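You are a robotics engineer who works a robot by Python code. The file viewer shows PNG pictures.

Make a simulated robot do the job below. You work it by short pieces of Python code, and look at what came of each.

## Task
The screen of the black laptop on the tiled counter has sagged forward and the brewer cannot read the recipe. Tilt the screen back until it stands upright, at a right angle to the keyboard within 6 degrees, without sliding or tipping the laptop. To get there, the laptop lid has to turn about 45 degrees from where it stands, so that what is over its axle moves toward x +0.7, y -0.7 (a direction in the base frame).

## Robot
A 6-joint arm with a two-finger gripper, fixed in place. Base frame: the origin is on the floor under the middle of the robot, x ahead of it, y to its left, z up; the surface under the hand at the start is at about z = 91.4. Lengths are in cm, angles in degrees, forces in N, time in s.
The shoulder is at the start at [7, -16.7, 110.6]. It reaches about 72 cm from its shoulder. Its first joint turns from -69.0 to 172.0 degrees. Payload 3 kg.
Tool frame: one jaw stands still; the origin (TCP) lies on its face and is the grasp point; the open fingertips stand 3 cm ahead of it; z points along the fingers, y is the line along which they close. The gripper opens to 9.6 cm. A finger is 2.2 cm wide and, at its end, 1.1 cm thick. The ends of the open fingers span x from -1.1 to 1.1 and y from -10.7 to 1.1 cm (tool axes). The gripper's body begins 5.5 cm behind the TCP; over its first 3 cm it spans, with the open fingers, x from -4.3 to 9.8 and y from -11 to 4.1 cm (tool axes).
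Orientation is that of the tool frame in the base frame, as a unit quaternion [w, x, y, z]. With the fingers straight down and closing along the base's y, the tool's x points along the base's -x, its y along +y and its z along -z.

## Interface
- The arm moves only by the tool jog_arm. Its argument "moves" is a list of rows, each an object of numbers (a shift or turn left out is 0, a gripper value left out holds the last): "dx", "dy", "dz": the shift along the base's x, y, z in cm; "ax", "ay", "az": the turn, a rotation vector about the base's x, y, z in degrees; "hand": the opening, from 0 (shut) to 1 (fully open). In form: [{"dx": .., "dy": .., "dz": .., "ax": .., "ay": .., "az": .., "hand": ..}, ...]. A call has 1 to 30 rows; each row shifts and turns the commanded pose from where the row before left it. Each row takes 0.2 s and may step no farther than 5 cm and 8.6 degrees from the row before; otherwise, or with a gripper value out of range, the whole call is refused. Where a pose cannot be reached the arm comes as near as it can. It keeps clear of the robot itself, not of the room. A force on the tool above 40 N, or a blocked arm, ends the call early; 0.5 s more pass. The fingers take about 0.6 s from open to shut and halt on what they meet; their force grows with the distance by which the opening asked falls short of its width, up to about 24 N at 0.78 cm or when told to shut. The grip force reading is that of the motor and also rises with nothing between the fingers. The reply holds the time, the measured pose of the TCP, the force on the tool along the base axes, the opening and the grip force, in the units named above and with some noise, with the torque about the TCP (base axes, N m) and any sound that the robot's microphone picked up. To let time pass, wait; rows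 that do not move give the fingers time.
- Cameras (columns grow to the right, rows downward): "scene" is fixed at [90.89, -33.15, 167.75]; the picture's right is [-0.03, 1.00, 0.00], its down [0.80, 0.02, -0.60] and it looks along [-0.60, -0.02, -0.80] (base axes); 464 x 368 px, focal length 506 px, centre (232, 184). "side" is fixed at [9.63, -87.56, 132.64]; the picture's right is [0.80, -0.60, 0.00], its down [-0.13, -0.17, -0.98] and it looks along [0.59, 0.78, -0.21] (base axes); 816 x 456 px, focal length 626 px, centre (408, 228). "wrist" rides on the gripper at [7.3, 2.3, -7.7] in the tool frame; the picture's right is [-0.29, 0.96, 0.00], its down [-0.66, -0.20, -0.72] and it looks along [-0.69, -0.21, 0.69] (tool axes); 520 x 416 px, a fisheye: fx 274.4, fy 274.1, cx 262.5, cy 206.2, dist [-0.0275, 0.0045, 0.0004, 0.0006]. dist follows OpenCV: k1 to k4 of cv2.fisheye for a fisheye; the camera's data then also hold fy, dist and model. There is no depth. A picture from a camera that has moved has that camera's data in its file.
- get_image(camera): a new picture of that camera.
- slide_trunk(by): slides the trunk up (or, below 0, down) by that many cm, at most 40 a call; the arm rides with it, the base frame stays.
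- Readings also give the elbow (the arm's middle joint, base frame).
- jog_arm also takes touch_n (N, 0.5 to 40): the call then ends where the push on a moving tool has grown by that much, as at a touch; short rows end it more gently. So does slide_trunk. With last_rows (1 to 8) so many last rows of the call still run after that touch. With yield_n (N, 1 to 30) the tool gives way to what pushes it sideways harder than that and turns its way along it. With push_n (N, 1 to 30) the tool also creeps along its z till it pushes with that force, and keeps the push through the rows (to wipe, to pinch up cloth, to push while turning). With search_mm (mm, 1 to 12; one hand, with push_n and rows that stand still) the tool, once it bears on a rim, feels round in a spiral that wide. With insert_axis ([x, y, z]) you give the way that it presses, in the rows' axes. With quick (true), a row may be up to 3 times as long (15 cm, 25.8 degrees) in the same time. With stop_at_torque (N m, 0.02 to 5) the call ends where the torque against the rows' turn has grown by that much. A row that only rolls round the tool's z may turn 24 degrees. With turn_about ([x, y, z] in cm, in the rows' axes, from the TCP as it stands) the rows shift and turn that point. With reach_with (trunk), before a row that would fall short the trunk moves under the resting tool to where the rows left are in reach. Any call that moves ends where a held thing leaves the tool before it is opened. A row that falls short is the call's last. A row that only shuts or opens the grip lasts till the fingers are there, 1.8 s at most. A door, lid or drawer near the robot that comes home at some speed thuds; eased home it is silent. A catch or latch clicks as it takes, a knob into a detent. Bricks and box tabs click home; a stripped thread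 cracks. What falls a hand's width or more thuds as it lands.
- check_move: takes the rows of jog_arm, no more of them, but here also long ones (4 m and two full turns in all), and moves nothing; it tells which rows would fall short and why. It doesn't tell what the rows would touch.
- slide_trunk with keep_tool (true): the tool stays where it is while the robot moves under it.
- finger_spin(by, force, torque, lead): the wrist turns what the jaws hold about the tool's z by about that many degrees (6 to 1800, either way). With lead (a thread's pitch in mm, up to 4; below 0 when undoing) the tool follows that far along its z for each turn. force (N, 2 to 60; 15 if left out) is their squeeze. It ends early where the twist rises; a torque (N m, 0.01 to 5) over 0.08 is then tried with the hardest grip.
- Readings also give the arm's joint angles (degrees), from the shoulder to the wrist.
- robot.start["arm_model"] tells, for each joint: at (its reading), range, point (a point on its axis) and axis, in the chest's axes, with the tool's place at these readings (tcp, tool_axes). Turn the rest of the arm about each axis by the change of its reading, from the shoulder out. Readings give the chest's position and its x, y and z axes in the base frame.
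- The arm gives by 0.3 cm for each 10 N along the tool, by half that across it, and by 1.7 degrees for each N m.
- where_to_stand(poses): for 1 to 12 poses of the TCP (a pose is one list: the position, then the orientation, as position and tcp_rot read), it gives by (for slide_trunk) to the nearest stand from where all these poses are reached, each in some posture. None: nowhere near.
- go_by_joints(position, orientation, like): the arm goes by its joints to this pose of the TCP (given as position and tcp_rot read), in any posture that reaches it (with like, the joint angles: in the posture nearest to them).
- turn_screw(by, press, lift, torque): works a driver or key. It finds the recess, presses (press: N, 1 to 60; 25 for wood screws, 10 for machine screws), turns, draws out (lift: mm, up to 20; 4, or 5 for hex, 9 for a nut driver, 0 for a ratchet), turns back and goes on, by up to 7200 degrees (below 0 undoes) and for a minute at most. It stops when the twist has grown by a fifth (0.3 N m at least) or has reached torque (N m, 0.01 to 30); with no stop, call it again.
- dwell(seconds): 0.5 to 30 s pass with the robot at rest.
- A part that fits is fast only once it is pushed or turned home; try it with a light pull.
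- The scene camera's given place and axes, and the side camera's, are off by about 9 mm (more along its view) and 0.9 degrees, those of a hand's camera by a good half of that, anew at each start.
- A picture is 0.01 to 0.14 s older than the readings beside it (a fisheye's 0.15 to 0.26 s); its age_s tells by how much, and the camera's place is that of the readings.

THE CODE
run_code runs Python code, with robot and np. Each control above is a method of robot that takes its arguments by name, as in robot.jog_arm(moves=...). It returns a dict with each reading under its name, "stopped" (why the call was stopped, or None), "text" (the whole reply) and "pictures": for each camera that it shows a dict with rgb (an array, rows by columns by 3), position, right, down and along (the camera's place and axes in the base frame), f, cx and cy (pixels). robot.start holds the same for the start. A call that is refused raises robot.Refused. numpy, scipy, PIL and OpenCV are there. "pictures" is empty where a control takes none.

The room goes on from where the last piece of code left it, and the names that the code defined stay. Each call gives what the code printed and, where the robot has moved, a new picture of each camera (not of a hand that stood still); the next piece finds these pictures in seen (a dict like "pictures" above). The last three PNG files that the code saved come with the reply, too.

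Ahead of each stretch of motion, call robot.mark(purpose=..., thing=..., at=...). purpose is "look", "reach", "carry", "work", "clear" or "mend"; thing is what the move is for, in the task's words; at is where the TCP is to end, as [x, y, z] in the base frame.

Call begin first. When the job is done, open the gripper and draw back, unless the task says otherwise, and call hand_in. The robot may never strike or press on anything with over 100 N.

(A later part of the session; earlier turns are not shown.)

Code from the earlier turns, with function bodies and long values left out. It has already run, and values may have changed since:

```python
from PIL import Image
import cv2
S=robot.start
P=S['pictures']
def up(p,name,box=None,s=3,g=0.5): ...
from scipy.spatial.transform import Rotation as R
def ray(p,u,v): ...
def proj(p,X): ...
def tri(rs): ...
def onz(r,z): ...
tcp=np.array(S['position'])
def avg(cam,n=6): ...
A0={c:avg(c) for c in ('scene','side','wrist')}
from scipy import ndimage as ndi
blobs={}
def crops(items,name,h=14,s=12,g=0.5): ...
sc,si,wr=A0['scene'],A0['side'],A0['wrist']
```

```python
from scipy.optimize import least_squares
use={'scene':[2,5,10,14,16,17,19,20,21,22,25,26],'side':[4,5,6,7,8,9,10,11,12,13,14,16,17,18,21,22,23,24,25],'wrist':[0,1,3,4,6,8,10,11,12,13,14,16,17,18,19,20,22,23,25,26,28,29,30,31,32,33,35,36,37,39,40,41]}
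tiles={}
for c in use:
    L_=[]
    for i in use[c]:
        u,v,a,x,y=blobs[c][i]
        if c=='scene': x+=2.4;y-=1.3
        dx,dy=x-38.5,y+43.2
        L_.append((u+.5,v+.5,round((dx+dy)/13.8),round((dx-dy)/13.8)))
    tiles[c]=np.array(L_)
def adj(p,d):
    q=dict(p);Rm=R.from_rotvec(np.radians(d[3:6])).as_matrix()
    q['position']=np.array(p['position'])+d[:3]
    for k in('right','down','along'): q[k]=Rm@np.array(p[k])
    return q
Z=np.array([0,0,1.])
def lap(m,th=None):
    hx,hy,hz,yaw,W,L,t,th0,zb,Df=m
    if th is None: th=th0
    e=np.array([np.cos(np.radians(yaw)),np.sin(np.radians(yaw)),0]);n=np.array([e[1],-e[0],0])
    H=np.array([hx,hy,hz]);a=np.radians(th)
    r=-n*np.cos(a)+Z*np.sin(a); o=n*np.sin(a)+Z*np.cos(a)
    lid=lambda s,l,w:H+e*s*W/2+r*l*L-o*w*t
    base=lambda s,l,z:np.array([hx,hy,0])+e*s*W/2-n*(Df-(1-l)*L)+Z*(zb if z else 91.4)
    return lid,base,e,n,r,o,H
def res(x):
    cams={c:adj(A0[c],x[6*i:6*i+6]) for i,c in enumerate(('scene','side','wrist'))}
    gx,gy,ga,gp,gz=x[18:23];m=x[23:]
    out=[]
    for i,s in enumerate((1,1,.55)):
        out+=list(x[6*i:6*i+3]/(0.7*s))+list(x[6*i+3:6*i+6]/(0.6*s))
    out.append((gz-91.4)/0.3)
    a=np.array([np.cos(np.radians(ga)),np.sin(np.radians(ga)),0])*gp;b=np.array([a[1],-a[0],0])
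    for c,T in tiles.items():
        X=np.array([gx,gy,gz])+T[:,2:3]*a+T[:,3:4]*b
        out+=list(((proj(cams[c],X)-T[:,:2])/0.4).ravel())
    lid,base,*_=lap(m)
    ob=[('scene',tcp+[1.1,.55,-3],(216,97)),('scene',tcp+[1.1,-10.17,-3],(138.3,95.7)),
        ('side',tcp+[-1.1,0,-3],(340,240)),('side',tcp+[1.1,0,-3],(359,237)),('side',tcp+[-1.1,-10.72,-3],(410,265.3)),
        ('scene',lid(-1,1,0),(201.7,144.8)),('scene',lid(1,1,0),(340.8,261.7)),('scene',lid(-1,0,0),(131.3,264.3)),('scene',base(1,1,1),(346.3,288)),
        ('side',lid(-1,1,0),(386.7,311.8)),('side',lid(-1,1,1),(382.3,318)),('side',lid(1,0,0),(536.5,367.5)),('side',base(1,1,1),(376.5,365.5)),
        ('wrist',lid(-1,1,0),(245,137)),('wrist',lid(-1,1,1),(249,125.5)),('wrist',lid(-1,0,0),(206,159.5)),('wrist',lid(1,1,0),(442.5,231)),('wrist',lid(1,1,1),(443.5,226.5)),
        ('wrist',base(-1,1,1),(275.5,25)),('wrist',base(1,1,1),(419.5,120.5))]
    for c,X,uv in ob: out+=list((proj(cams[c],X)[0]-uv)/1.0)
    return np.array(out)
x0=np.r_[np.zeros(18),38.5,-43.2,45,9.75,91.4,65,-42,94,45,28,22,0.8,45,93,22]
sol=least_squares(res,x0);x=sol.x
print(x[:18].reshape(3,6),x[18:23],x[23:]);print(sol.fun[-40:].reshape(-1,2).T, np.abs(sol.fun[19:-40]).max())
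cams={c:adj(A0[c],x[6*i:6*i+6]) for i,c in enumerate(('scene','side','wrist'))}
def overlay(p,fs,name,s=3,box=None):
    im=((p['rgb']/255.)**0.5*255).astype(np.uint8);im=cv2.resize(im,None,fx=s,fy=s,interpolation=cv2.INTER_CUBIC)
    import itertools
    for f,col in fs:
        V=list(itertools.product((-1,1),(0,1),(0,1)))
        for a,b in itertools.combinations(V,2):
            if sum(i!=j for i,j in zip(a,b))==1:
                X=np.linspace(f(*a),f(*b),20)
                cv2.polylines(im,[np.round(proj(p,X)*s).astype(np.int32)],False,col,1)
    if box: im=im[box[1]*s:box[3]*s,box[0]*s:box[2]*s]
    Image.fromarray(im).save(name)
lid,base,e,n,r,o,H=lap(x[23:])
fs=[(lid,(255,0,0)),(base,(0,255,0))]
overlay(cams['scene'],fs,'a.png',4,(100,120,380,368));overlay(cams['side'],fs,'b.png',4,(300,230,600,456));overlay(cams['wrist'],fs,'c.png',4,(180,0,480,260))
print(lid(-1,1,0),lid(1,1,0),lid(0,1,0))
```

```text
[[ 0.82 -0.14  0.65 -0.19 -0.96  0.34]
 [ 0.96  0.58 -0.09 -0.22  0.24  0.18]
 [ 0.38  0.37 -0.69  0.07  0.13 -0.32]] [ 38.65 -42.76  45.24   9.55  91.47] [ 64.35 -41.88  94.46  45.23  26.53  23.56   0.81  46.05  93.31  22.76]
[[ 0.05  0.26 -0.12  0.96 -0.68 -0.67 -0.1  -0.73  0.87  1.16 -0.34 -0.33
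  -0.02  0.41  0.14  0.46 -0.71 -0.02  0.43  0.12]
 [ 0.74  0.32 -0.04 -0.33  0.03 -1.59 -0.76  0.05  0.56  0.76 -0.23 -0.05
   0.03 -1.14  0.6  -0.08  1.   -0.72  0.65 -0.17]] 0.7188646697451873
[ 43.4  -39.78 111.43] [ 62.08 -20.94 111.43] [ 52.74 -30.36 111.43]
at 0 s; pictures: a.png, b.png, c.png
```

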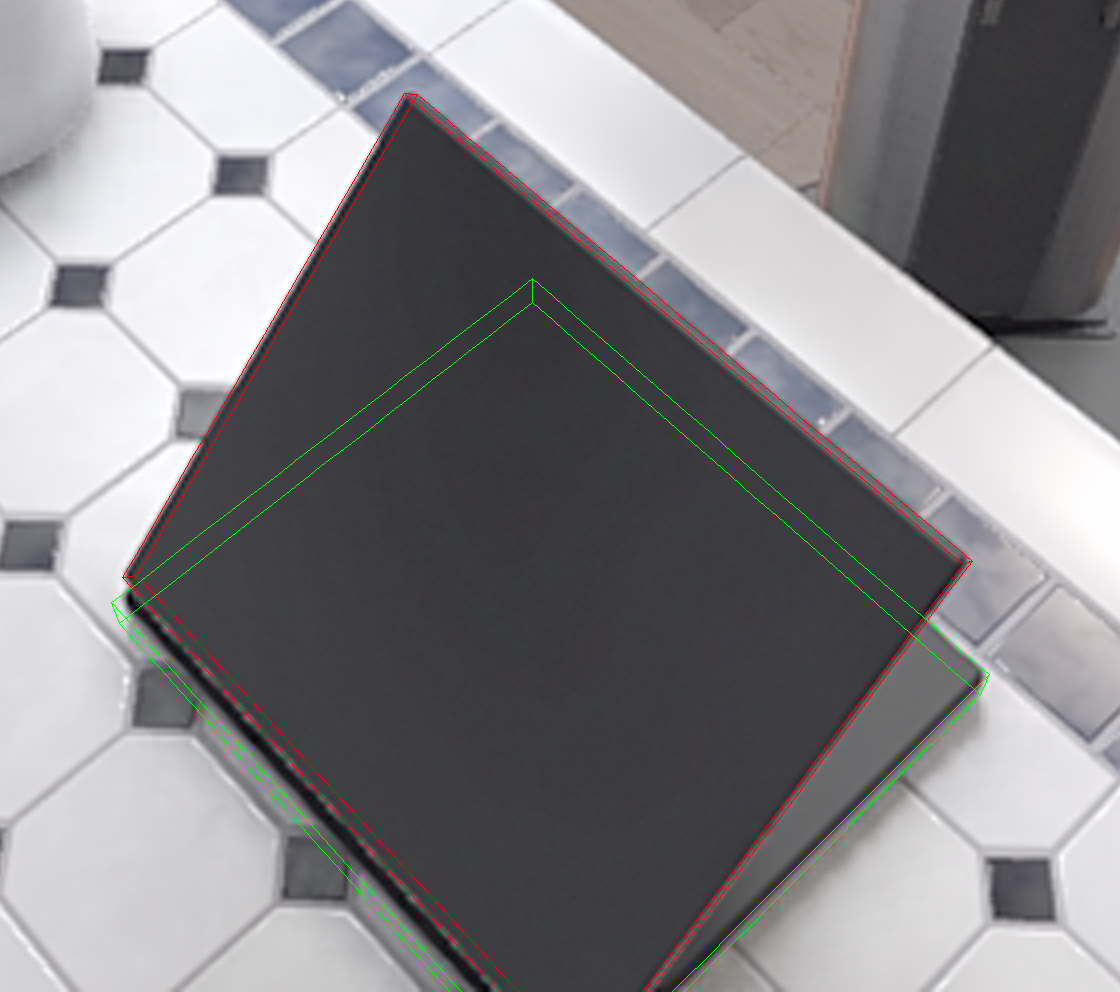

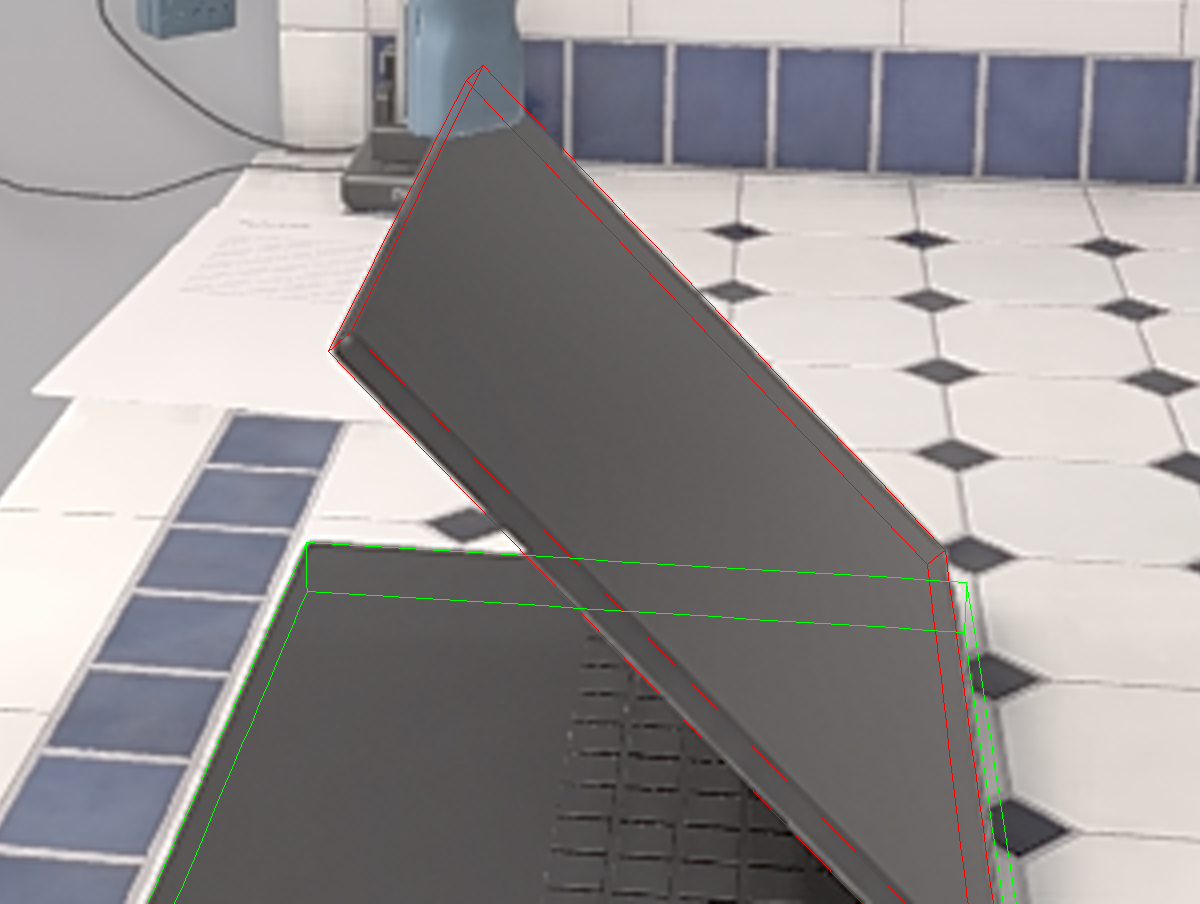

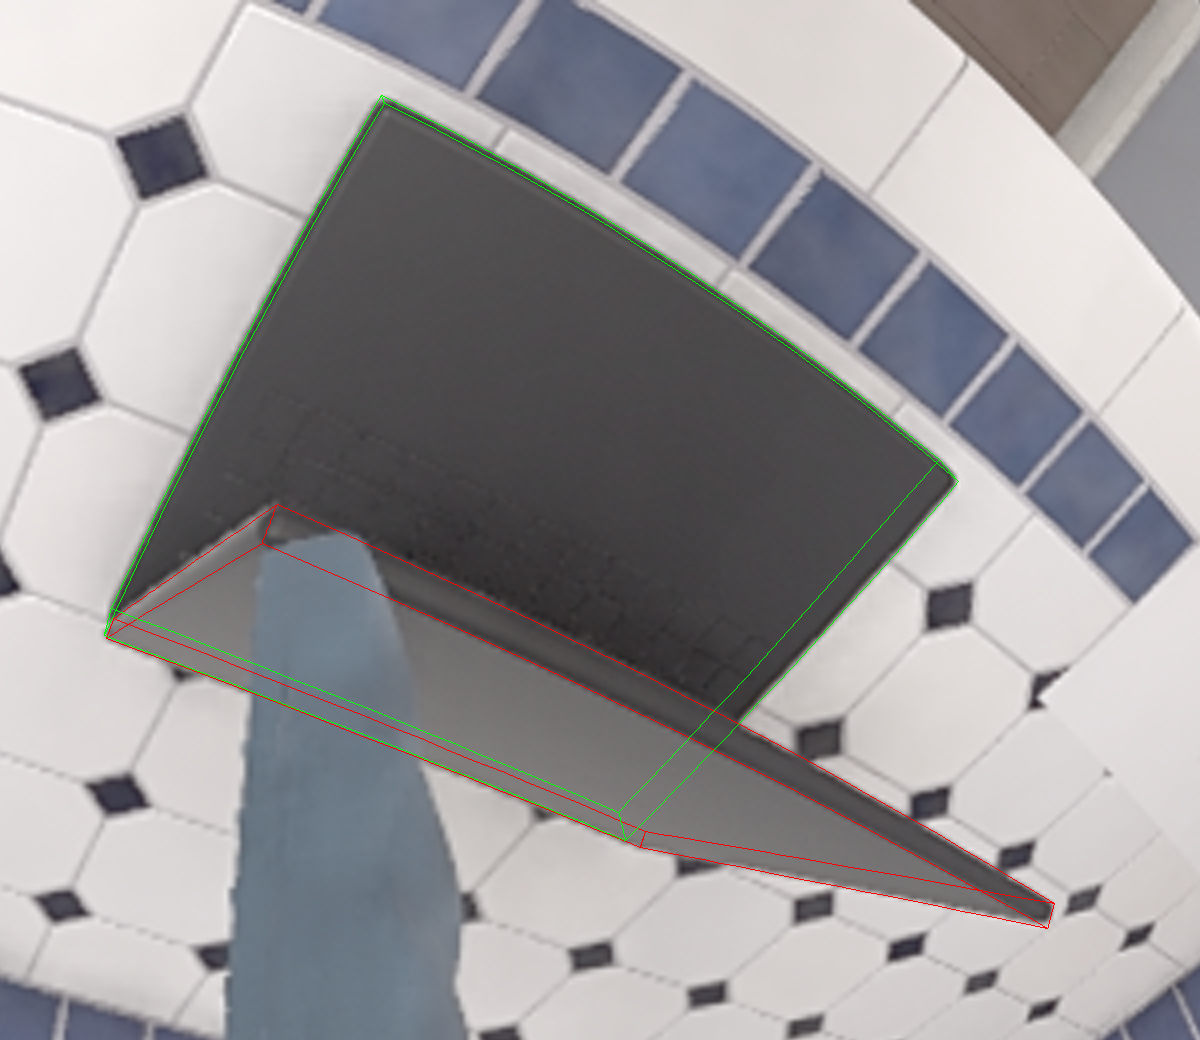

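```python
m0=x[23:].copy(); xcal=x.copy()
AM=S['arm_model'];q0=np.array(AM['at']);rng=np.array(AM['range'])
Cp=np.array(S['chest position']);Ca=np.array(S['chest axes']).T
def fk(q,dz=0):
    Rm=np.eye(3);t=np.zeros(3);pts=[]
    for i in range(7):
        p=np.array(AM['point'][i]);a=np.array(AM['axis'][i])
        pts.append(Rm@p+t)
        if i==2: continue
        Ri=R.from_rotvec(a/np.linalg.norm(a)*np.radians(q[i]-q0[i])).as_matrix()
        t=t+Rm@(p-Ri@p);Rm=Rm@Ri
    return Cp+Z*dz+Ca@(Rm@np.array(AM['tcp'])+t),Ca@Rm@np.array(AM['tool_axes']).T,Cp+Z*dz+np.array(pts)@Ca.T
print(fk(q0)[:2])
idx=[0,1,3,4,5,6]
def ik(p,Rt,qs,dz=0):
    def f(v):
        q=np.zeros(7);q[idx]=v;pp,RR,_=fk(q,dz)
        return np.r_[pp-p,20*R.from_matrix(RR@Rt.T).as_rotvec()]
    s=least_squares(f,qs[idx]);q=np.zeros(7);q[idx]=s.x
    return q,np.linalg.norm(s.fun)
R0=R.from_quat(np.roll(S['tcp_rot'],-1))
def ori(yaw,pitch,roll=0):
    return R.from_euler('z',yaw,degrees=True)*R.from_euler('y',-(90-pitch),degrees=True)*R.from_matrix(np.diag([-1,1,-1.]))*R.from_euler('z',roll,degrees=True)
Hh=H-o*0.4
def inner(th,rad,s=0,gap=0):
    a=np.radians(th);r_=-n*np.cos(a)+Z*np.sin(a); o_=n*np.sin(a)+Z*np.cos(a)
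    return Hh+r_*rad-o_*(0.4+gap)+e*s
for s_ in (0,-3):
  for yaw,pitch in ((0,25),(-15,25),(-25,30),(-35,30),(-45,30)):
    Rt=ori(yaw,pitch);q=q0.copy()
    p1=inner(42,22,s_)-Rt.apply([-1.1,0,3])
    for f in np.linspace(0,1,8):
        Rf=R.from_rotvec((Rt*R0.inv()).as_rotvec()*f)*R0
        q,er=ik(tcp+(p1-tcp)*f,Rf.as_matrix(),q)
    print(s_,yaw,pitch)
    for th in (42,65,90):
        q,er=ik(inner(th,22,s_)-Rt.apply([-1.1,0,3]),Rt.as_matrix(),q);print('   ',th,q.round(0),round(er,2),fk(q)[2][3])
```

```text
(array([ 40.37, -37.66, 121.98]), array([[-1.,  0.,  0.],
       [ 0.,  1., -0.],
       [-0., -0., -1.]]))
0 0 25
    42 [   9.  108.    0.  114. -108.   34.  223.] 0.0 [  8.46 -41.73 118.89]
    65 [ -5. 122.   0.  92. -64.  19. 186.] 0.0 [ 10.91 -39.05 124.09]
    90 [-26. 130.   0.  72.   3.  18. 128.] 0.0 [ 16.95 -36.69 124.67]
0 -15 25
    42 [  -7.  158.    0.  120. -131.   26.  298.] 0.0 [ 12.82 -26.68 134.32]
    65 [ -9. 142.   0.  96. -92.  21. 240.] 0.0 [ 12.85 -32.84 130.64]
    90 [-25. 139.   0.  70. -43.  15. 186.] 0.0 [ 17.88 -34.03 127.26]
0 -25 30
    42 [ -10.  164.    0.  113. -103.   28.  282.] 0.0 [ 14.05 -23.87 134.99]
    65 [-13. 152.   0.  92. -81.  29. 243.] 0.0 [ 14.76 -29.14 132.53]
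    90 [-28. 147.   0.  64. -51.  26. 206.] 0.0 [ 19.88 -30.84 128.77]
0 -35 30
    42 [-14. 173.   0. 109. -92.  32. 285.] 0.0 [ 15.89 -19.83 135.23]
    65 [-17. 161.   0.  89. -79.  35. 254.] 0.0 [ 16.75 -25.44 133.5 ]
    90 [-31. 154.   0.  61. -60.  33. 225.] 0.0 [ 21.68 -28.07 129.34]
0 -45 30
    42 [-18. 179.   0. 104. -81.  39. 284.] 0.0 [ 17.67 -17.14 134.72]
    65 [-21. 167.   0.  84. -75.  42. 261.] 0.0 [ 18.88 -22.49 133.42]
    90 [-36. 160.   0.  55. -62.  42. 236.] 0.0 [ 23.82 -25.59 128.86]
-3 0 25
    42 [  17.   97.    0.  113. -109.   48.  214.] 2.12 [  8.68 -42.78 114.4 ]
    65 [  5. 110.   0.  93. -75.  29. 186.] 0.0 [  8.91 -41.34 119.9 ]
    90 [-22. 125.   0.  71.  -8.  21. 132.] 0.0 [ 15.07 -38.25 123.52]
-3 -15 25
    42 [   4.  131.    0.  122. -122.   38.  265.] 0.0 [  8.6  -36.47 128.01]
    65 [ -1. 131.   0.  99. -96.  27. 233.] 0.0 [ 10.19 -36.44 127.82]
    90 [-20. 133.   0.  72. -49.  18. 186.] 0.0 [ 15.76 -35.92 126.42]
-3 -25 30
    42 [  -4.  153.    0.  117. -108.   34.  276.] 0.0 [ 11.38 -28.82 133.62]
    65 [ -7. 144.   0.  95. -87.  32. 241.] 0.0 [ 12.37 -32.11 131.34]
    90 [-23. 142.   0.  68. -57.  27. 206.] 0.0 [ 17.79 -32.76 128.53]
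-3 -35 30
    42 [ -9. 166.   0. 114. -99.  36. 285.] 0.0 [ 13.86 -23.23 135.22]
    65 [-12. 154.   0.  94. -86.  37. 254.] 0.0 [ 14.56 -28.1  133.16]
    90 [-27. 150.   0.  65. -65.  33. 225.] 0.0 [ 19.64 -29.96 129.58]
-3 -45 30
    42 [-14. 174.   0. 109. -88.  40. 287.] 0.0 [ 15.98 -19.68 135.22]
    65 [-17. 162.   0.  89. -81.  43. 262.] 0.0 [ 16.9  -24.76 133.68]
    90 [-31. 156.   0.  60. -67.  41. 237.] 0.0 [ 21.85 -27.35 129.62]
at 0 s; pictures: none, as the robot has not moved
```

```python
def fork(a,phi):
    a=np.radians(a);ph=np.radians(phi)
    r_=-n*np.cos(a)+Z*np.sin(a); o_=n*np.sin(a)+Z*np.cos(a)
    z=-r_*np.cos(ph)+e*np.sin(ph);y=-o_
    return R.from_matrix(np.stack([np.cross(y,z),y,z],1))
for dz in (0,12):
 for s_ in (0,-2.5):
  for a,phi in ((46,0),(46,15),(46,25),(46,35),(40,25)):
    Rt=fork(a,phi);q=q0.copy()
    p1=inner(42,21.5,s_)-Rt.apply([0,0,3])
    for f in np.linspace(0,1,8):
        Rf=R.from_rotvec((Rt*R0.inv()).as_rotvec()*f)*R0
        q,er=ik(tcp+(p1-tcp)*f,Rf.as_matrix(),q,dz*f)
    print(dz,s_,a,phi,'turn',np.degrees((Rt*R0.inv()).magnitude()).round())
    for th,rad in ((42,27),(42,21.5),(65,21.5),(91,21.5)):
        q,er=ik(inner(th,rad,s_)-Rt.apply([0,0,3]),Rt.as_matrix(),q,dz);print('   ',th,q.round(0),round(er,2))
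```

```text
0 0 46 0 turn 62.0
    42 [-10. 171.   0.  96. -51.  49. 156.] 0.0
    42 [-18. 166.   0.  91. -58.  46. 160.] 0.0
    65 [-26. 161.   0.  68. -49.  53. 140.] 0.0
    91 [-58. 159.   0.  10. -28.  70. 112.] 0.0
0 0 46 15 turn 68.0
    42 [ -2. 157.   0. 104. -58.  38. 155.] 0.0
    42 [-11. 152.   0.  99. -66.  35. 157.] 0.0
    65 [-18. 150.   0.  77. -48.  40. 132.] 0.0
    91 [-41. 150.   0.  39. -23.  50. 106.] 0.0
0 0 46 25 turn 73.0
    42 [  3. 144.   0. 107. -65.  35. 152.] 0.0
    42 [ -6. 140.   0. 102. -71.  30. 152.] 0.0
    65 [-14. 141.   0.  81. -45.  34. 123.] 0.0
    91 [-37. 145.   0.  46. -13.  43.  95.] 0.0
0 0 46 35 turn 79.0
    42 [  8. 129.   0. 109. -72.  34. 147.] 0.0
    42 [ -1. 125.   0. 103. -74.  29. 142.] 0.0
    65 [-12. 131.   0.  83. -39.  29. 110.] 0.0
    91 [-36. 139.   0.  51.   0.  40.  79.] 0.0
0 0 40 25 turn 77.0
    42 [  3. 147.   0. 111. -76.  31. 163.] 0.0
    42 [ -6. 143.   0. 106. -85.  27. 166.] 0.0
    65 [-12. 141.   0.  85. -57.  29. 132.] 0.0
    91 [-32. 143.   0.  56. -21.  33.  97.] 0.0
0 -2.5 46 0 turn 62.0
    42 [ -6. 166.   0. 100. -56.  50. 158.] 0.0
    42 [-14. 161.   0.  95. -63.  47. 161.] 0.0
    65 [-22. 158.   0.  72. -53.  53. 140.] 0.0
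    91 [-47. 156.   0.  28. -35.  62. 115.] 0.0
0 -2.5 46 15 turn 68.0
    42 [  2. 150.   0. 107. -65.  42. 155.] 0.0
    42 [ -6. 145.   0. 102. -72.  38. 157.] 0.0
    65 [-14. 145.   0.  80. -53.  42. 132.] 0.0
    91 [-37. 147.   0.  44. -26.  48. 106.] 0.0
0 -2.5 46 25 turn 73.0
    42 [  8. 136.   0. 109. -72.  41. 152.] 0.0
    42 [ -0. 131.   0. 104. -78.  37. 151.] 0.0
    65 [-10. 136.   0.  83. -51.  37. 123.] 0.0
    91 [-33. 141.   0.  49. -17.  43.  94.] 0.0
0 -2.5 46 35 turn 79.0
    42 [ 16. 116.   0. 110. -80.  46. 146.] 0.0
    42 [  8. 112.   0. 105. -83.  41. 141.] 0.0
    65 [ -7. 126.   0.  84. -46.  33. 111.] 0.0
    91 [-33. 136.   0.  52.  -3.  40.  79.] 0.0
0 -2.5 40 25 turn 77.0
    42 [  9. 138.   0. 114. -82.  38. 161.] 0.0
    42 [  1. 133.   0. 109. -90.  34. 162.] 0.0
    65 [ -7. 135.   0.  87. -63.  32. 132.] 0.0
    91 [-29. 139.   0.  58. -25.  33.  97.] 0.0
12 0 46 0 turn 62.0
    42 [-23. 173.   0. 105. -69.  35. 183.] 0.0
    42 [-33. 168.   0.  97. -76.  34. 186.] 0.0
    65 [-34. 160.   0.  79. -64.  39. 160.] 0.0
    91 [-51. 156.   0.  46. -43.  44. 131.] 0.0
12 0 46 15 turn 68.0
    42 [-17. 161.   0. 113. -90.  25. 193.] 0.0
    42 [-27. 157.   0. 105. -98.  23. 198.] 0.0
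    65 [-28. 147.   0.  87. -70.  26. 155.] 0.0
    91 [-44. 146.   0.  58. -33.  29. 116.] 0.0
12 0 46 25 turn 73.0
    42 [ -13.  149.    0.  117. -105.   22.  198.] 0.0
    42 [ -24.  148.    0.  109. -117.   18.  208.] 0.0
    65 [-24. 136.   0.  89. -68.  19. 144.] 0.0
    91 [-41. 138.   0.  64. -17.  21.  95.] 0.0
12 0 46 35 turn 79.0
    42 [  -6.  124.    0.  118. -110.   26.  181.] 0.0
    42 [ -20.  132.    0.  110. -125.   14.  200.] 0.0
    65 [-22. 123.   0.  90. -57.  14. 120.] 0.0
    91 [-40. 132.   0.  70.  12.  18.  62.] 0.0
12 0 40 25 turn 77.0
    42 [ -17.  167.    0.  125. -139.   23.  246.] 0.0
    42 [ -27.  160.    0.  117. -148.   26.  247.] 0.0
    65 [-24. 140.   0.  93. -91.  16. 168.] 0.0
    91 [-39. 137.   0.  69. -27.  13. 101.] 0.0
12 -2.5 46 0 turn 62.0
    42 [-20. 168.   0. 109. -76.  37. 186.] 0.0
    42 [-30. 164.   0. 101. -83.  35. 189.] 0.0
    65 [-31. 155.   0.  83. -70.  40. 162.] 0.0
    91 [-47. 152.   0.  51. -47.  42. 132.] 0.0
12 -2.5 46 15 turn 68.0
    42 [-13. 152.   0. 117. -96.  30. 192.] 0.0
    42 [ -23.  149.    0.  109. -104.   27.  196.] 0.0
    65 [-23. 141.   0.  90. -76.  28. 155.] 0.0
    91 [-40. 141.   0.  61. -38.  29. 116.] 0.0
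12 -2.5 46 25 turn 73.0
    42 [  -5.  132.    0.  120. -107.   33.  185.] 0.0
    42 [ -17.  133.    0.  111. -114.   25.  190.] 0.0
    65 [-19. 129.   0.  91. -75.  23. 143.] 0.0
    91 [-38. 134.   0.  66. -22.  22.  95.] 0.0
12 -2.5 46 35 turn 79.0
    42 [   7.   99.    0.  119. -111.   48.  162.] 1.17
    42 [  -2.   97.    0.  110. -111.   37.  155.] 0.39
    65 [  29.   66.    0.   91. -114.   66.  121.] 0.0
    91 [  56.   49.    0.   58. -127.   72.   95.] 0.0
12 -2.5 40 25 turn 77.0
    42 [  -9.  144.    0.  125. -125.   31.  212.] 0.0
    42 [ -21.  144.    0.  118. -139.   28.  223.] 0.0
    65 [-18. 132.   0.  95. -95.  21. 163.] 0.0
    91 [-36. 132.   0.  70. -33.  15. 101.] 0.0
at 0 s; pictures: none, as the robot has not moved
```

```python
s_=-1.0;RAD=21.5
Rt=fork(46,26)
tip0=tcp+R0.apply([0,0,3])
B=[tip0,tip0+e*7-n*1.5-Z*1,inner(46,31,s_-2,1.8),inner(46,RAD,s_,0.9)]
N=16;rv=(Rt*R0.inv()).as_rotvec()
w=np.array([.5,.9]+[1]*7+[.9,.6,.3]+[0]*4);fr=np.r_[0,np.cumsum(w)/w.sum()]
poses=[]
for i in range(N+1):
    t=i/N;t=0.25*t+0.75*(1-(1-t)**1.8) 
    tip=(1-t)**3*B[0]+3*t*(1-t)**2*B[1]+3*t*t*(1-t)*B[2]+t**3*B[3]
    Rf=R.from_rotvec(rv*fr[i])*R0
    poses.append((tip-Rf.apply([0,0,3]),Rf))
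def rows_of(poses):
    out=[]
    for (p,a),(q,b) in zip(poses[:-1],poses[1:]):
        d=q-p;v=np.degrees((b*a.inv()).as_rotvec())
        out.append(dict(zip(('dx','dy','dz','ax','ay','az'),map(float,np.r_[d,v]))))
    return out
def boxpts(xr,yr,zr,k=8): return np.array(np.meshgrid(np.linspace(*xr,k),np.linspace(*yr,k),np.linspace(*zr,k))).reshape(3,-1).T
parts={'fix':boxpts((-1.1,1.1),(0,1.3),(-5.5,3)),'mov':boxpts((-1.1,1.1),(-11,-9.6),(-5.5,3)),'body':boxpts((-4.3,9.8),(-11,4.1),(-12,-5.5),14)}
def clear(p,Rf,th):
    a=np.radians(th);r_=-n*np.cos(a)+Z*np.sin(a); o_=n*np.sin(a)+Z*np.cos(a)
    out=[]
    for k,X in parts.items():
        W=Rf.apply(X)+p-Hh
        d=np.maximum(np.abs(np.stack([W@e,W@r_-11.8,W@o_],1))-[13.3,11.8,.4],0)
        out.append(np.linalg.norm(d,axis=1).min())
    return np.array(out)
q=q0.copy()
for p,Rf in poses:
    q,er=ik(p,Rf.as_matrix(),q);print(p,clear(p,Rf,46),q.round())
rows1=rows_of(poses)
arc=[poses[-1]]+[(inner(th,RAD,s_)-Rt.apply([0,0,3]),Rt) for th in np.linspace(46,91,10)]
print([clear(p,Rf,th) for (p,Rf),th in zip(arc[1:],np.linspace(46,91,10))])
print(robot.check_move(moves=rows1+rows_of(arc))['text'])
```

```text
[ 40.4  -37.99 121.91] [ 7.9  10.96 15.97] [-20. 146.   0.  43. -34. 109. 154.]
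[ 41.36 -36.19 121.56] [ 7.78  9.56 15.77] [-18. 148.   0.  49. -33. 104. 156.]
[ 42.09 -34.54 121.09] [ 7.64  8.67 15.57] [-14. 149.   0.  58. -33.  97. 156.]
[ 42.7  -33.1  120.51] [ 7.45  8.05 15.21] [-10. 150.   0.  66. -34.  89. 156.]
[ 43.24 -31.91 119.83] [ 7.17  7.91 14.67] [ -7. 150.   0.  74. -36.  81. 155.]
[ 43.75 -30.95 119.07] [ 6.81  7.94 13.91] [ -4. 150.   0.  81. -38.  74. 153.]
[ 44.25 -30.23 118.24] [ 6.26  7.97 12.91] [ -1. 149.   0.  87. -42.  67. 152.]
[ 44.75 -29.74 117.34] [ 5.49  7.99 11.7 ] [  1. 148.   0.  92. -46.  60. 151.]
[ 45.28 -29.46 116.41] [ 4.64  8.01 10.29] [  3. 145.   0.  97. -51.  54. 150.]
[ 45.82 -29.36 115.46] [3.72 8.02 8.76] [  4. 142.   0. 101. -57.  48. 150.]
[ 46.4  -29.42 114.52] [2.77 7.98 7.2 ] [  5. 139.   0. 104. -64.  43. 150.]
[ 47.03 -29.58 113.64] [1.87 7.88 5.76] [  5. 136.   0. 105. -69.  40. 150.]
[ 47.7  -29.81 112.86] [1.18 7.78 4.52] [  3. 135.   0. 105. -72.  38. 150.]
[ 48.38 -30.06 112.18] [1.04 7.76 3.54] [  1. 135.   0. 105. -72.  36. 150.]
[ 48.99 -30.34 111.58] [1.   7.8  2.63] [ -1. 135.   0. 104. -72.  35. 149.]
[ 49.52 -30.6  111.07] [0.95 7.85 1.86] [ -2. 135.   0. 103. -72.  33. 149.]
[ 49.92 -30.82 110.69] [0.9  7.9  1.27] [ -4. 135.   0. 102. -72.  33. 149.]
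[array([0.  , 8.8 , 1.27]), array([0.  , 8.62, 1.3 ]), array([0.  , 8.45, 1.31]), array([0.  , 8.28, 1.34]), array([0.  , 8.13, 1.4 ]), array([0.  , 7.99, 1.5 ]), array([0.  , 7.86, 1.62]), array([0.  , 7.74, 1.72]), array([0.  , 7.64, 1.79]), array([0.  , 7.55, 1.89])]
would fall short: row 1, 2, 4 (row 1: joint 2 at its end (1 is at the shoulder); short by 1.0 cm and 2.0 degrees; another posture of the arm reaches the last pose; with reach_with the robot looks for a place from which the rows are in reach)
at 0 s; pictures: scene, wrist, side
```

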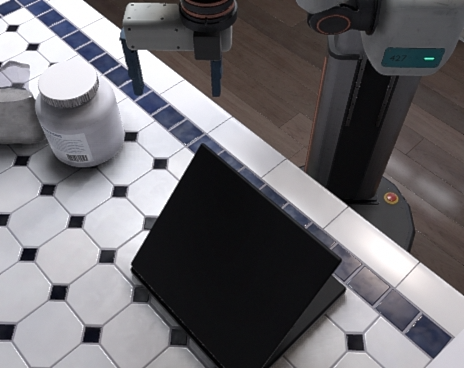

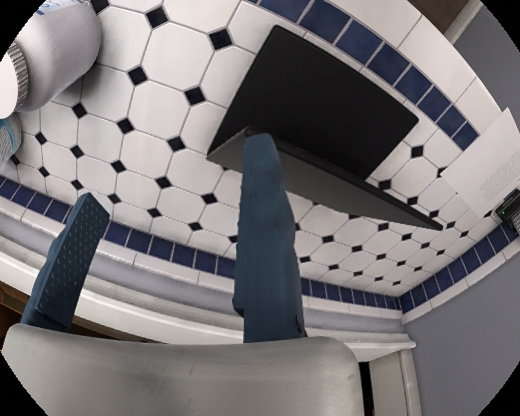

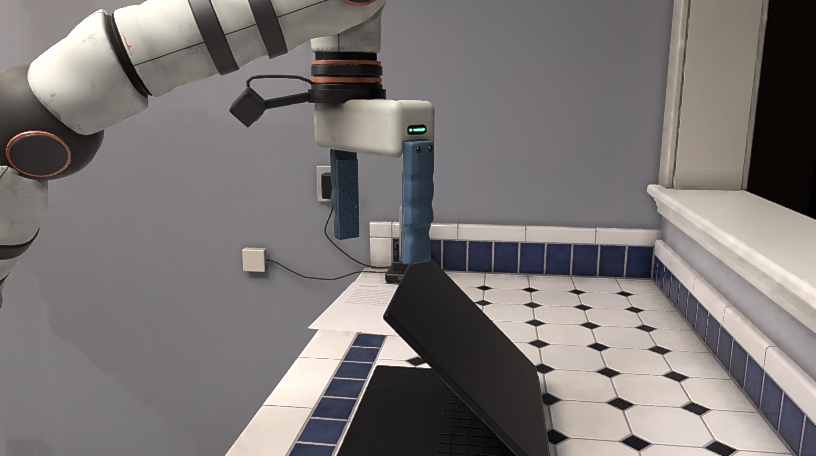

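```python
B=[tip0,tip0+e*6.5+n*0.3-Z*1,inner(46,32,s_-2.5,2.2),inner(46,RAD,s_,0.9)]
wt=np.array([.4,.8,1,1,1.05,1.05,1.1,1.1,1.1,1.1,1,1,.8,.7,.5,.3]);ts=np.r_[0,np.cumsum(wt)/wt.sum()]
poses=[]
for i,t in enumerate(ts):
    tip=(1-t)**3*B[0]+3*t*(1-t)**2*B[1]+3*t*t*(1-t)*B[2]+t**3*B[3]
    Rf=R.from_rotvec(rv*fr[i])*R0
    poses.append((tip-Rf.apply([0,0,3]),Rf))
q=q0.copy()
for p,Rf in poses:
    q,er=ik(p,Rf.as_matrix(),q);print(p,clear(p,Rf,46),q.round())
rows1=rows_of(poses)
print(robot.check_move(moves=rows1+rows_of(arc))['text'])
```

```text
[ 40.4  -37.99 121.91] [ 7.9  10.96 15.97] [-20. 146.   0.  43. -34. 109. 154.]
[ 40.69 -37.53 121.82] [ 7.86 10.68 16.02] [-18. 146.   0.  48. -34. 106. 154.]
[ 41.22 -36.61 121.6 ] [ 7.77 10.28 16.01] [-13. 147.   0.  55. -36.  99. 153.]
[ 41.77 -35.48 121.25] [ 7.63  9.83 15.84] [ -9. 147.   0.  63. -37.  92. 153.]
[ 42.23 -34.38 120.82] [ 7.49  9.49 15.53] [ -5. 147.   0.  71. -39.  85. 152.]
[ 42.64 -33.27 120.29] [ 7.26  9.41 15.02] [ -1. 147.   0.  78. -41.  78. 151.]
[ 43.   -32.26 119.65] [ 6.91  9.49 14.33] [  2. 146.   0.  84. -44.  71. 150.]
[ 43.4  -31.32 118.89] [ 6.48  9.45 13.4 ] [  5. 145.   0.  91. -48.  64. 149.]
[ 43.83 -30.55 118.  ] [ 5.9   9.33 12.19] [  7. 143.   0.  96. -52.  58. 149.]
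[ 44.35 -29.97 117.  ] [ 5.15  9.13 10.72] [  9. 140.   0. 101. -58.  52. 148.]
[ 45.01 -29.63 115.88] [4.2  8.8  9.04] [  9. 137.   0. 105. -64.  47. 149.]
[ 45.79 -29.52 114.79] [3.16 8.37 7.4 ] [  9. 135.   0. 107. -69.  43. 149.]
[ 46.78 -29.63 113.64] [1.98 7.92 5.73] [  6. 134.   0. 107. -72.  40. 149.]
[ 47.74 -29.87 112.69] [1.17 7.71 4.36] [  3. 134.   0. 106. -72.  38. 150.]
[ 48.69 -30.23 111.79] [1.06 7.74 3.01] [  0. 135.   0. 104. -73.  35. 150.]
[ 49.44 -30.58 111.11] [0.97 7.83 1.94] [ -2. 135.   0. 103. -72.  34. 149.]
[ 49.92 -30.82 110.69] [0.9  7.9  1.27] [ -4. 135.   0. 102. -72.  33. 149.]
every row is in reach
at 0 s; pictures: scene, wrist, side
```

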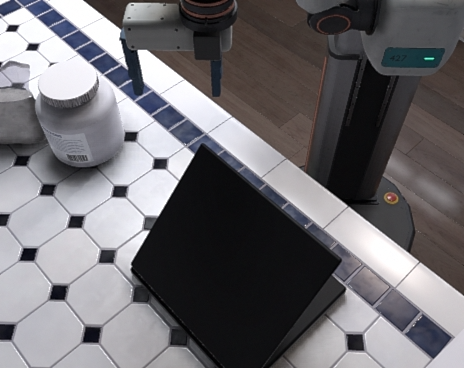

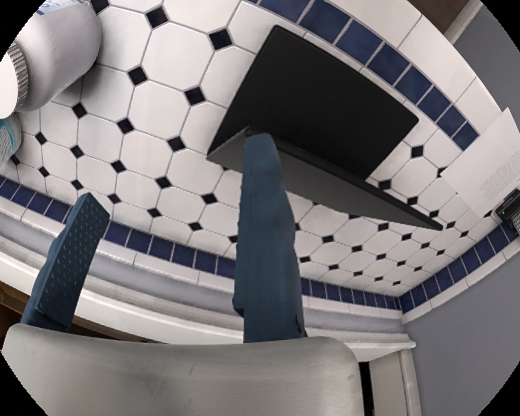

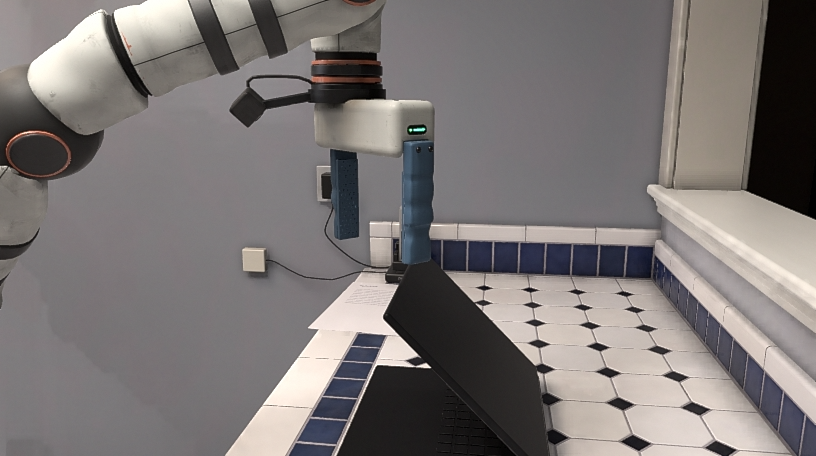

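```python
robot.mark(purpose='reach',thing='screen of the black laptop',at=[float(v) for v in poses[-1][0]])
r1=robot.jog_arm(moves=rows1);print(r1['text'])
```

```text
time_s: 4.3
position: [49.91, -30.63, 110.67]
tcp_rot: [0.334, -0.424, 0.801, -0.259]
ft_force: [0.0, -0.3, -0.4]
wrist_torque: [-0.01, -0.01, 0.0]
grip_width: 9.62
grip_force: 0.2
joint angles: [-3.4, 136.2, 0.0, 102.6, -72.8, 32.2, 150.6]
elbow: [11.1, -34.8, 129.34]
joints allow a turn about the tool's z of: [20.0, -320.0]
trunk travel left (down, up): [-68.3, 25.7]
chest position: [0.02, -0.25, 110.58]
chest axes: [[1.0, 0.0, -0.0003], [0.0, 1.0, 0.0022], [0.0003, -0.0022, 1.0]]
at 4 s; pictures: scene, wrist, side
```

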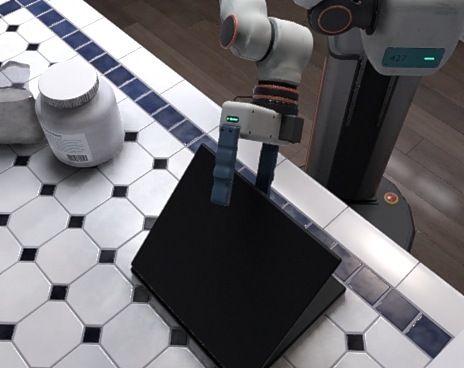

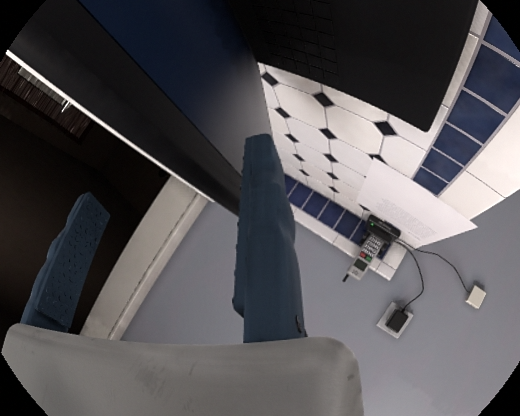

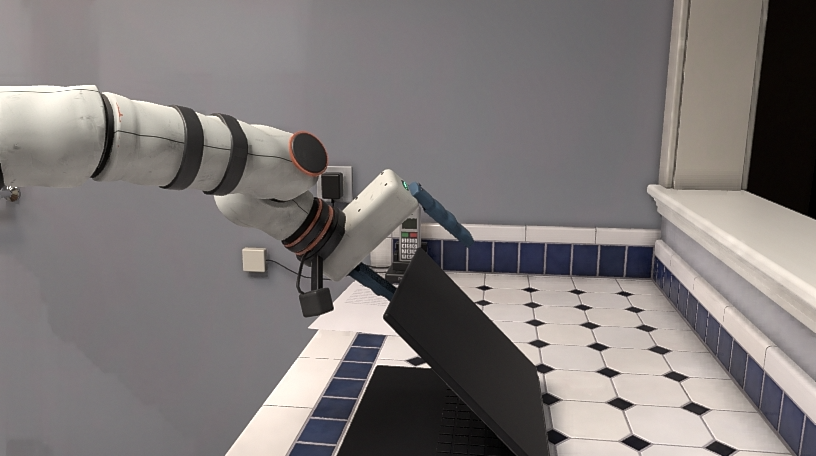

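```python
tcp_at=lambda th:inner(th,RAD,s_)-Rt.apply([0,0,3])
seg=[poses[-1]]+[(tcp_at(th),Rt) for th in np.arange(46,62.1,2)]
robot.mark(purpose='work',thing='screen of the black laptop',at=[float(v) for v in seg[-1][0]])
r2=robot.jog_arm(moves=rows_of(seg),touch_n=10);print(r2['text'],seg[-1][0])
def look(th,n_=3):
    global A1
    A1={c:adj(avg(c,n_),xcal[6*i:6*i+6]) for i,c in enumerate(('scene','side'))}
    a=np.radians(th);r_=-n*np.cos(a)+Z*np.sin(a); o_=n*np.sin(a)+Z*np.cos(a)
    l2=lambda s,l,w:Hh+e*s*m0[4]/2+r_*l*m0[5]+o_*(0.4-0.8*w)
    fs=[(l2,(255,0,0)),(base,(0,255,0))]
    overlay(A1['scene'],fs,'a.png',3,(80,120,380,368));overlay(A1['side'],fs,'b.png',3,(300,170,640,456))
look(62)
```

```text
time_s: 7.6
position: [53.67, -34.45, 114.94]
tcp_rot: [0.333, -0.424, 0.802, -0.256]
ft_force: [-4.2, 2.6, -2.1]
wrist_torque: [0.05, 0.1, -0.03]
grip_width: 9.62
grip_force: 0.0
joint angles: [-10.1, 138.0, 0.0, 85.9, -51.1, 33.9, 126.9]
elbow: [13.1, -34.67, 129.29]
joints allow a turn about the tool's z of: [40.0, -300.0]
trunk travel left (down, up): [-68.3, 25.7]
chest position: [-0.05, -0.18, 110.65]
chest axes: [[1.0, 0.0, 0.0003], [0.0, 1.0, 0.0015], [-0.0003, -0.0015, 1.0]] [ 53.77 -34.64 114.92]
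at 8 s; pictures: scene, wrist, side, a.png, b.png
```

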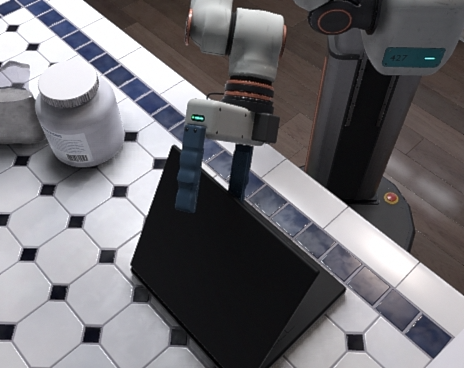

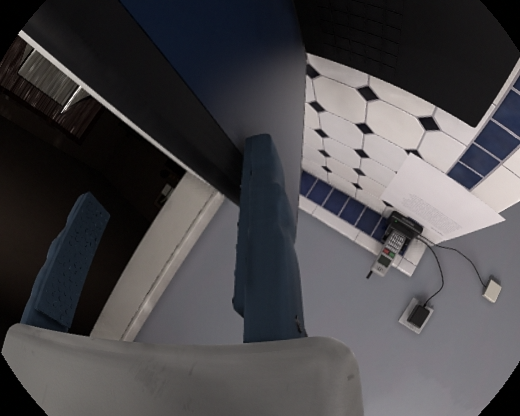

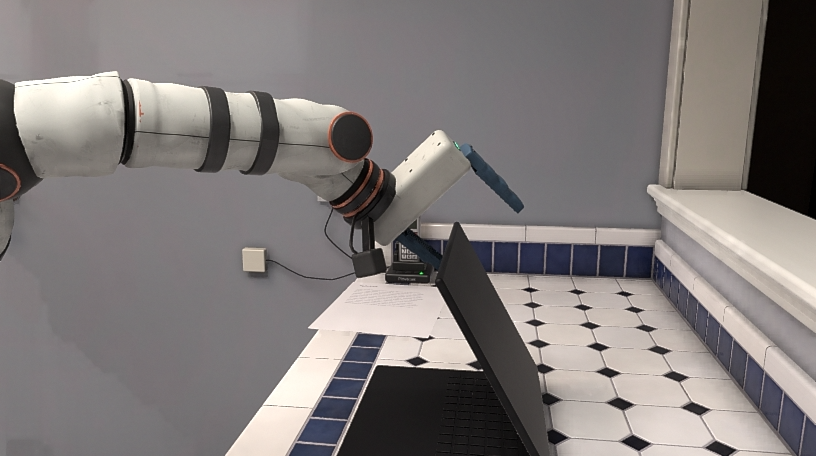

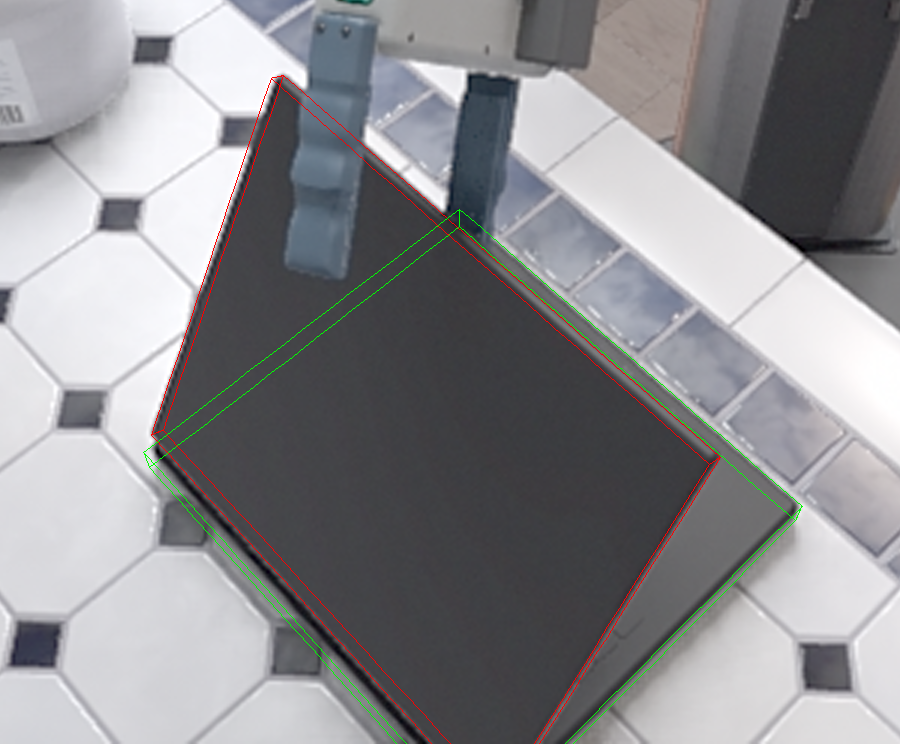

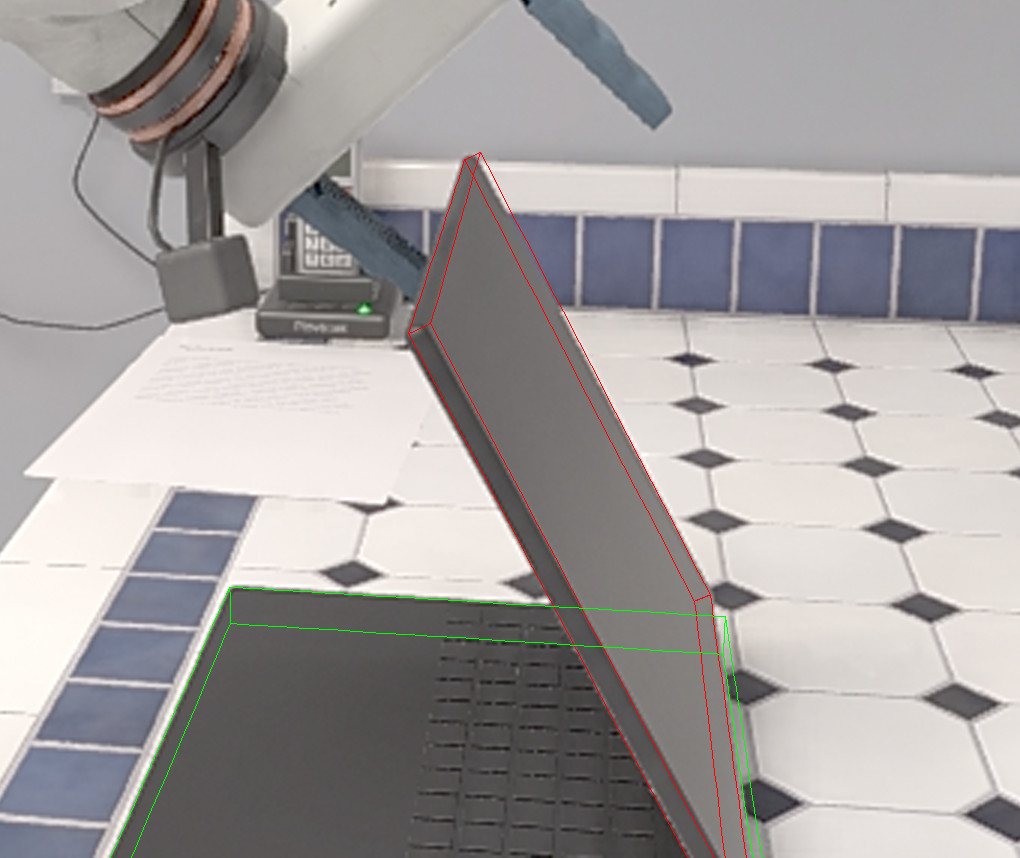

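```python
seg=[(tcp_at(th),Rt) for th in np.r_[np.arange(62,88.1,2),89,89.7]]
robot.mark(purpose='work',thing='screen of the black laptop',at=[float(v) for v in seg[-1][0]])
r3=robot.jog_arm(moves=rows_of(seg),touch_n=6);print(r3['text'],seg[-1][0])
look(90)
```

```text
time_s: 12.3
position: [60.74, -41.27, 117.83]
tcp_rot: [0.333, -0.424, 0.802, -0.258]
ft_force: [-2.2, 1.1, 0.4]
wrist_torque: [0.08, 0.08, -0.01]
grip_width: 9.62
grip_force: 0.1
joint angles: [-32.5, 142.5, 0.0, 52.1, -16.7, 40.9, 95.6]
elbow: [20.41, -32.76, 126.87]
joints allow a turn about the tool's z of: [70.0, -260.0]
trunk travel left (down, up): [-68.3, 25.7]
chest position: [0.01, -0.27, 110.68]
chest axes: [[1.0, 0.0, -0.0001], [0.0, 1.0, 0.0019], [0.0001, -0.0019, 1.0]] [ 60.82 -41.64 117.62]
at 12 s; pictures: scene, wrist, side, a.png, b.png
```

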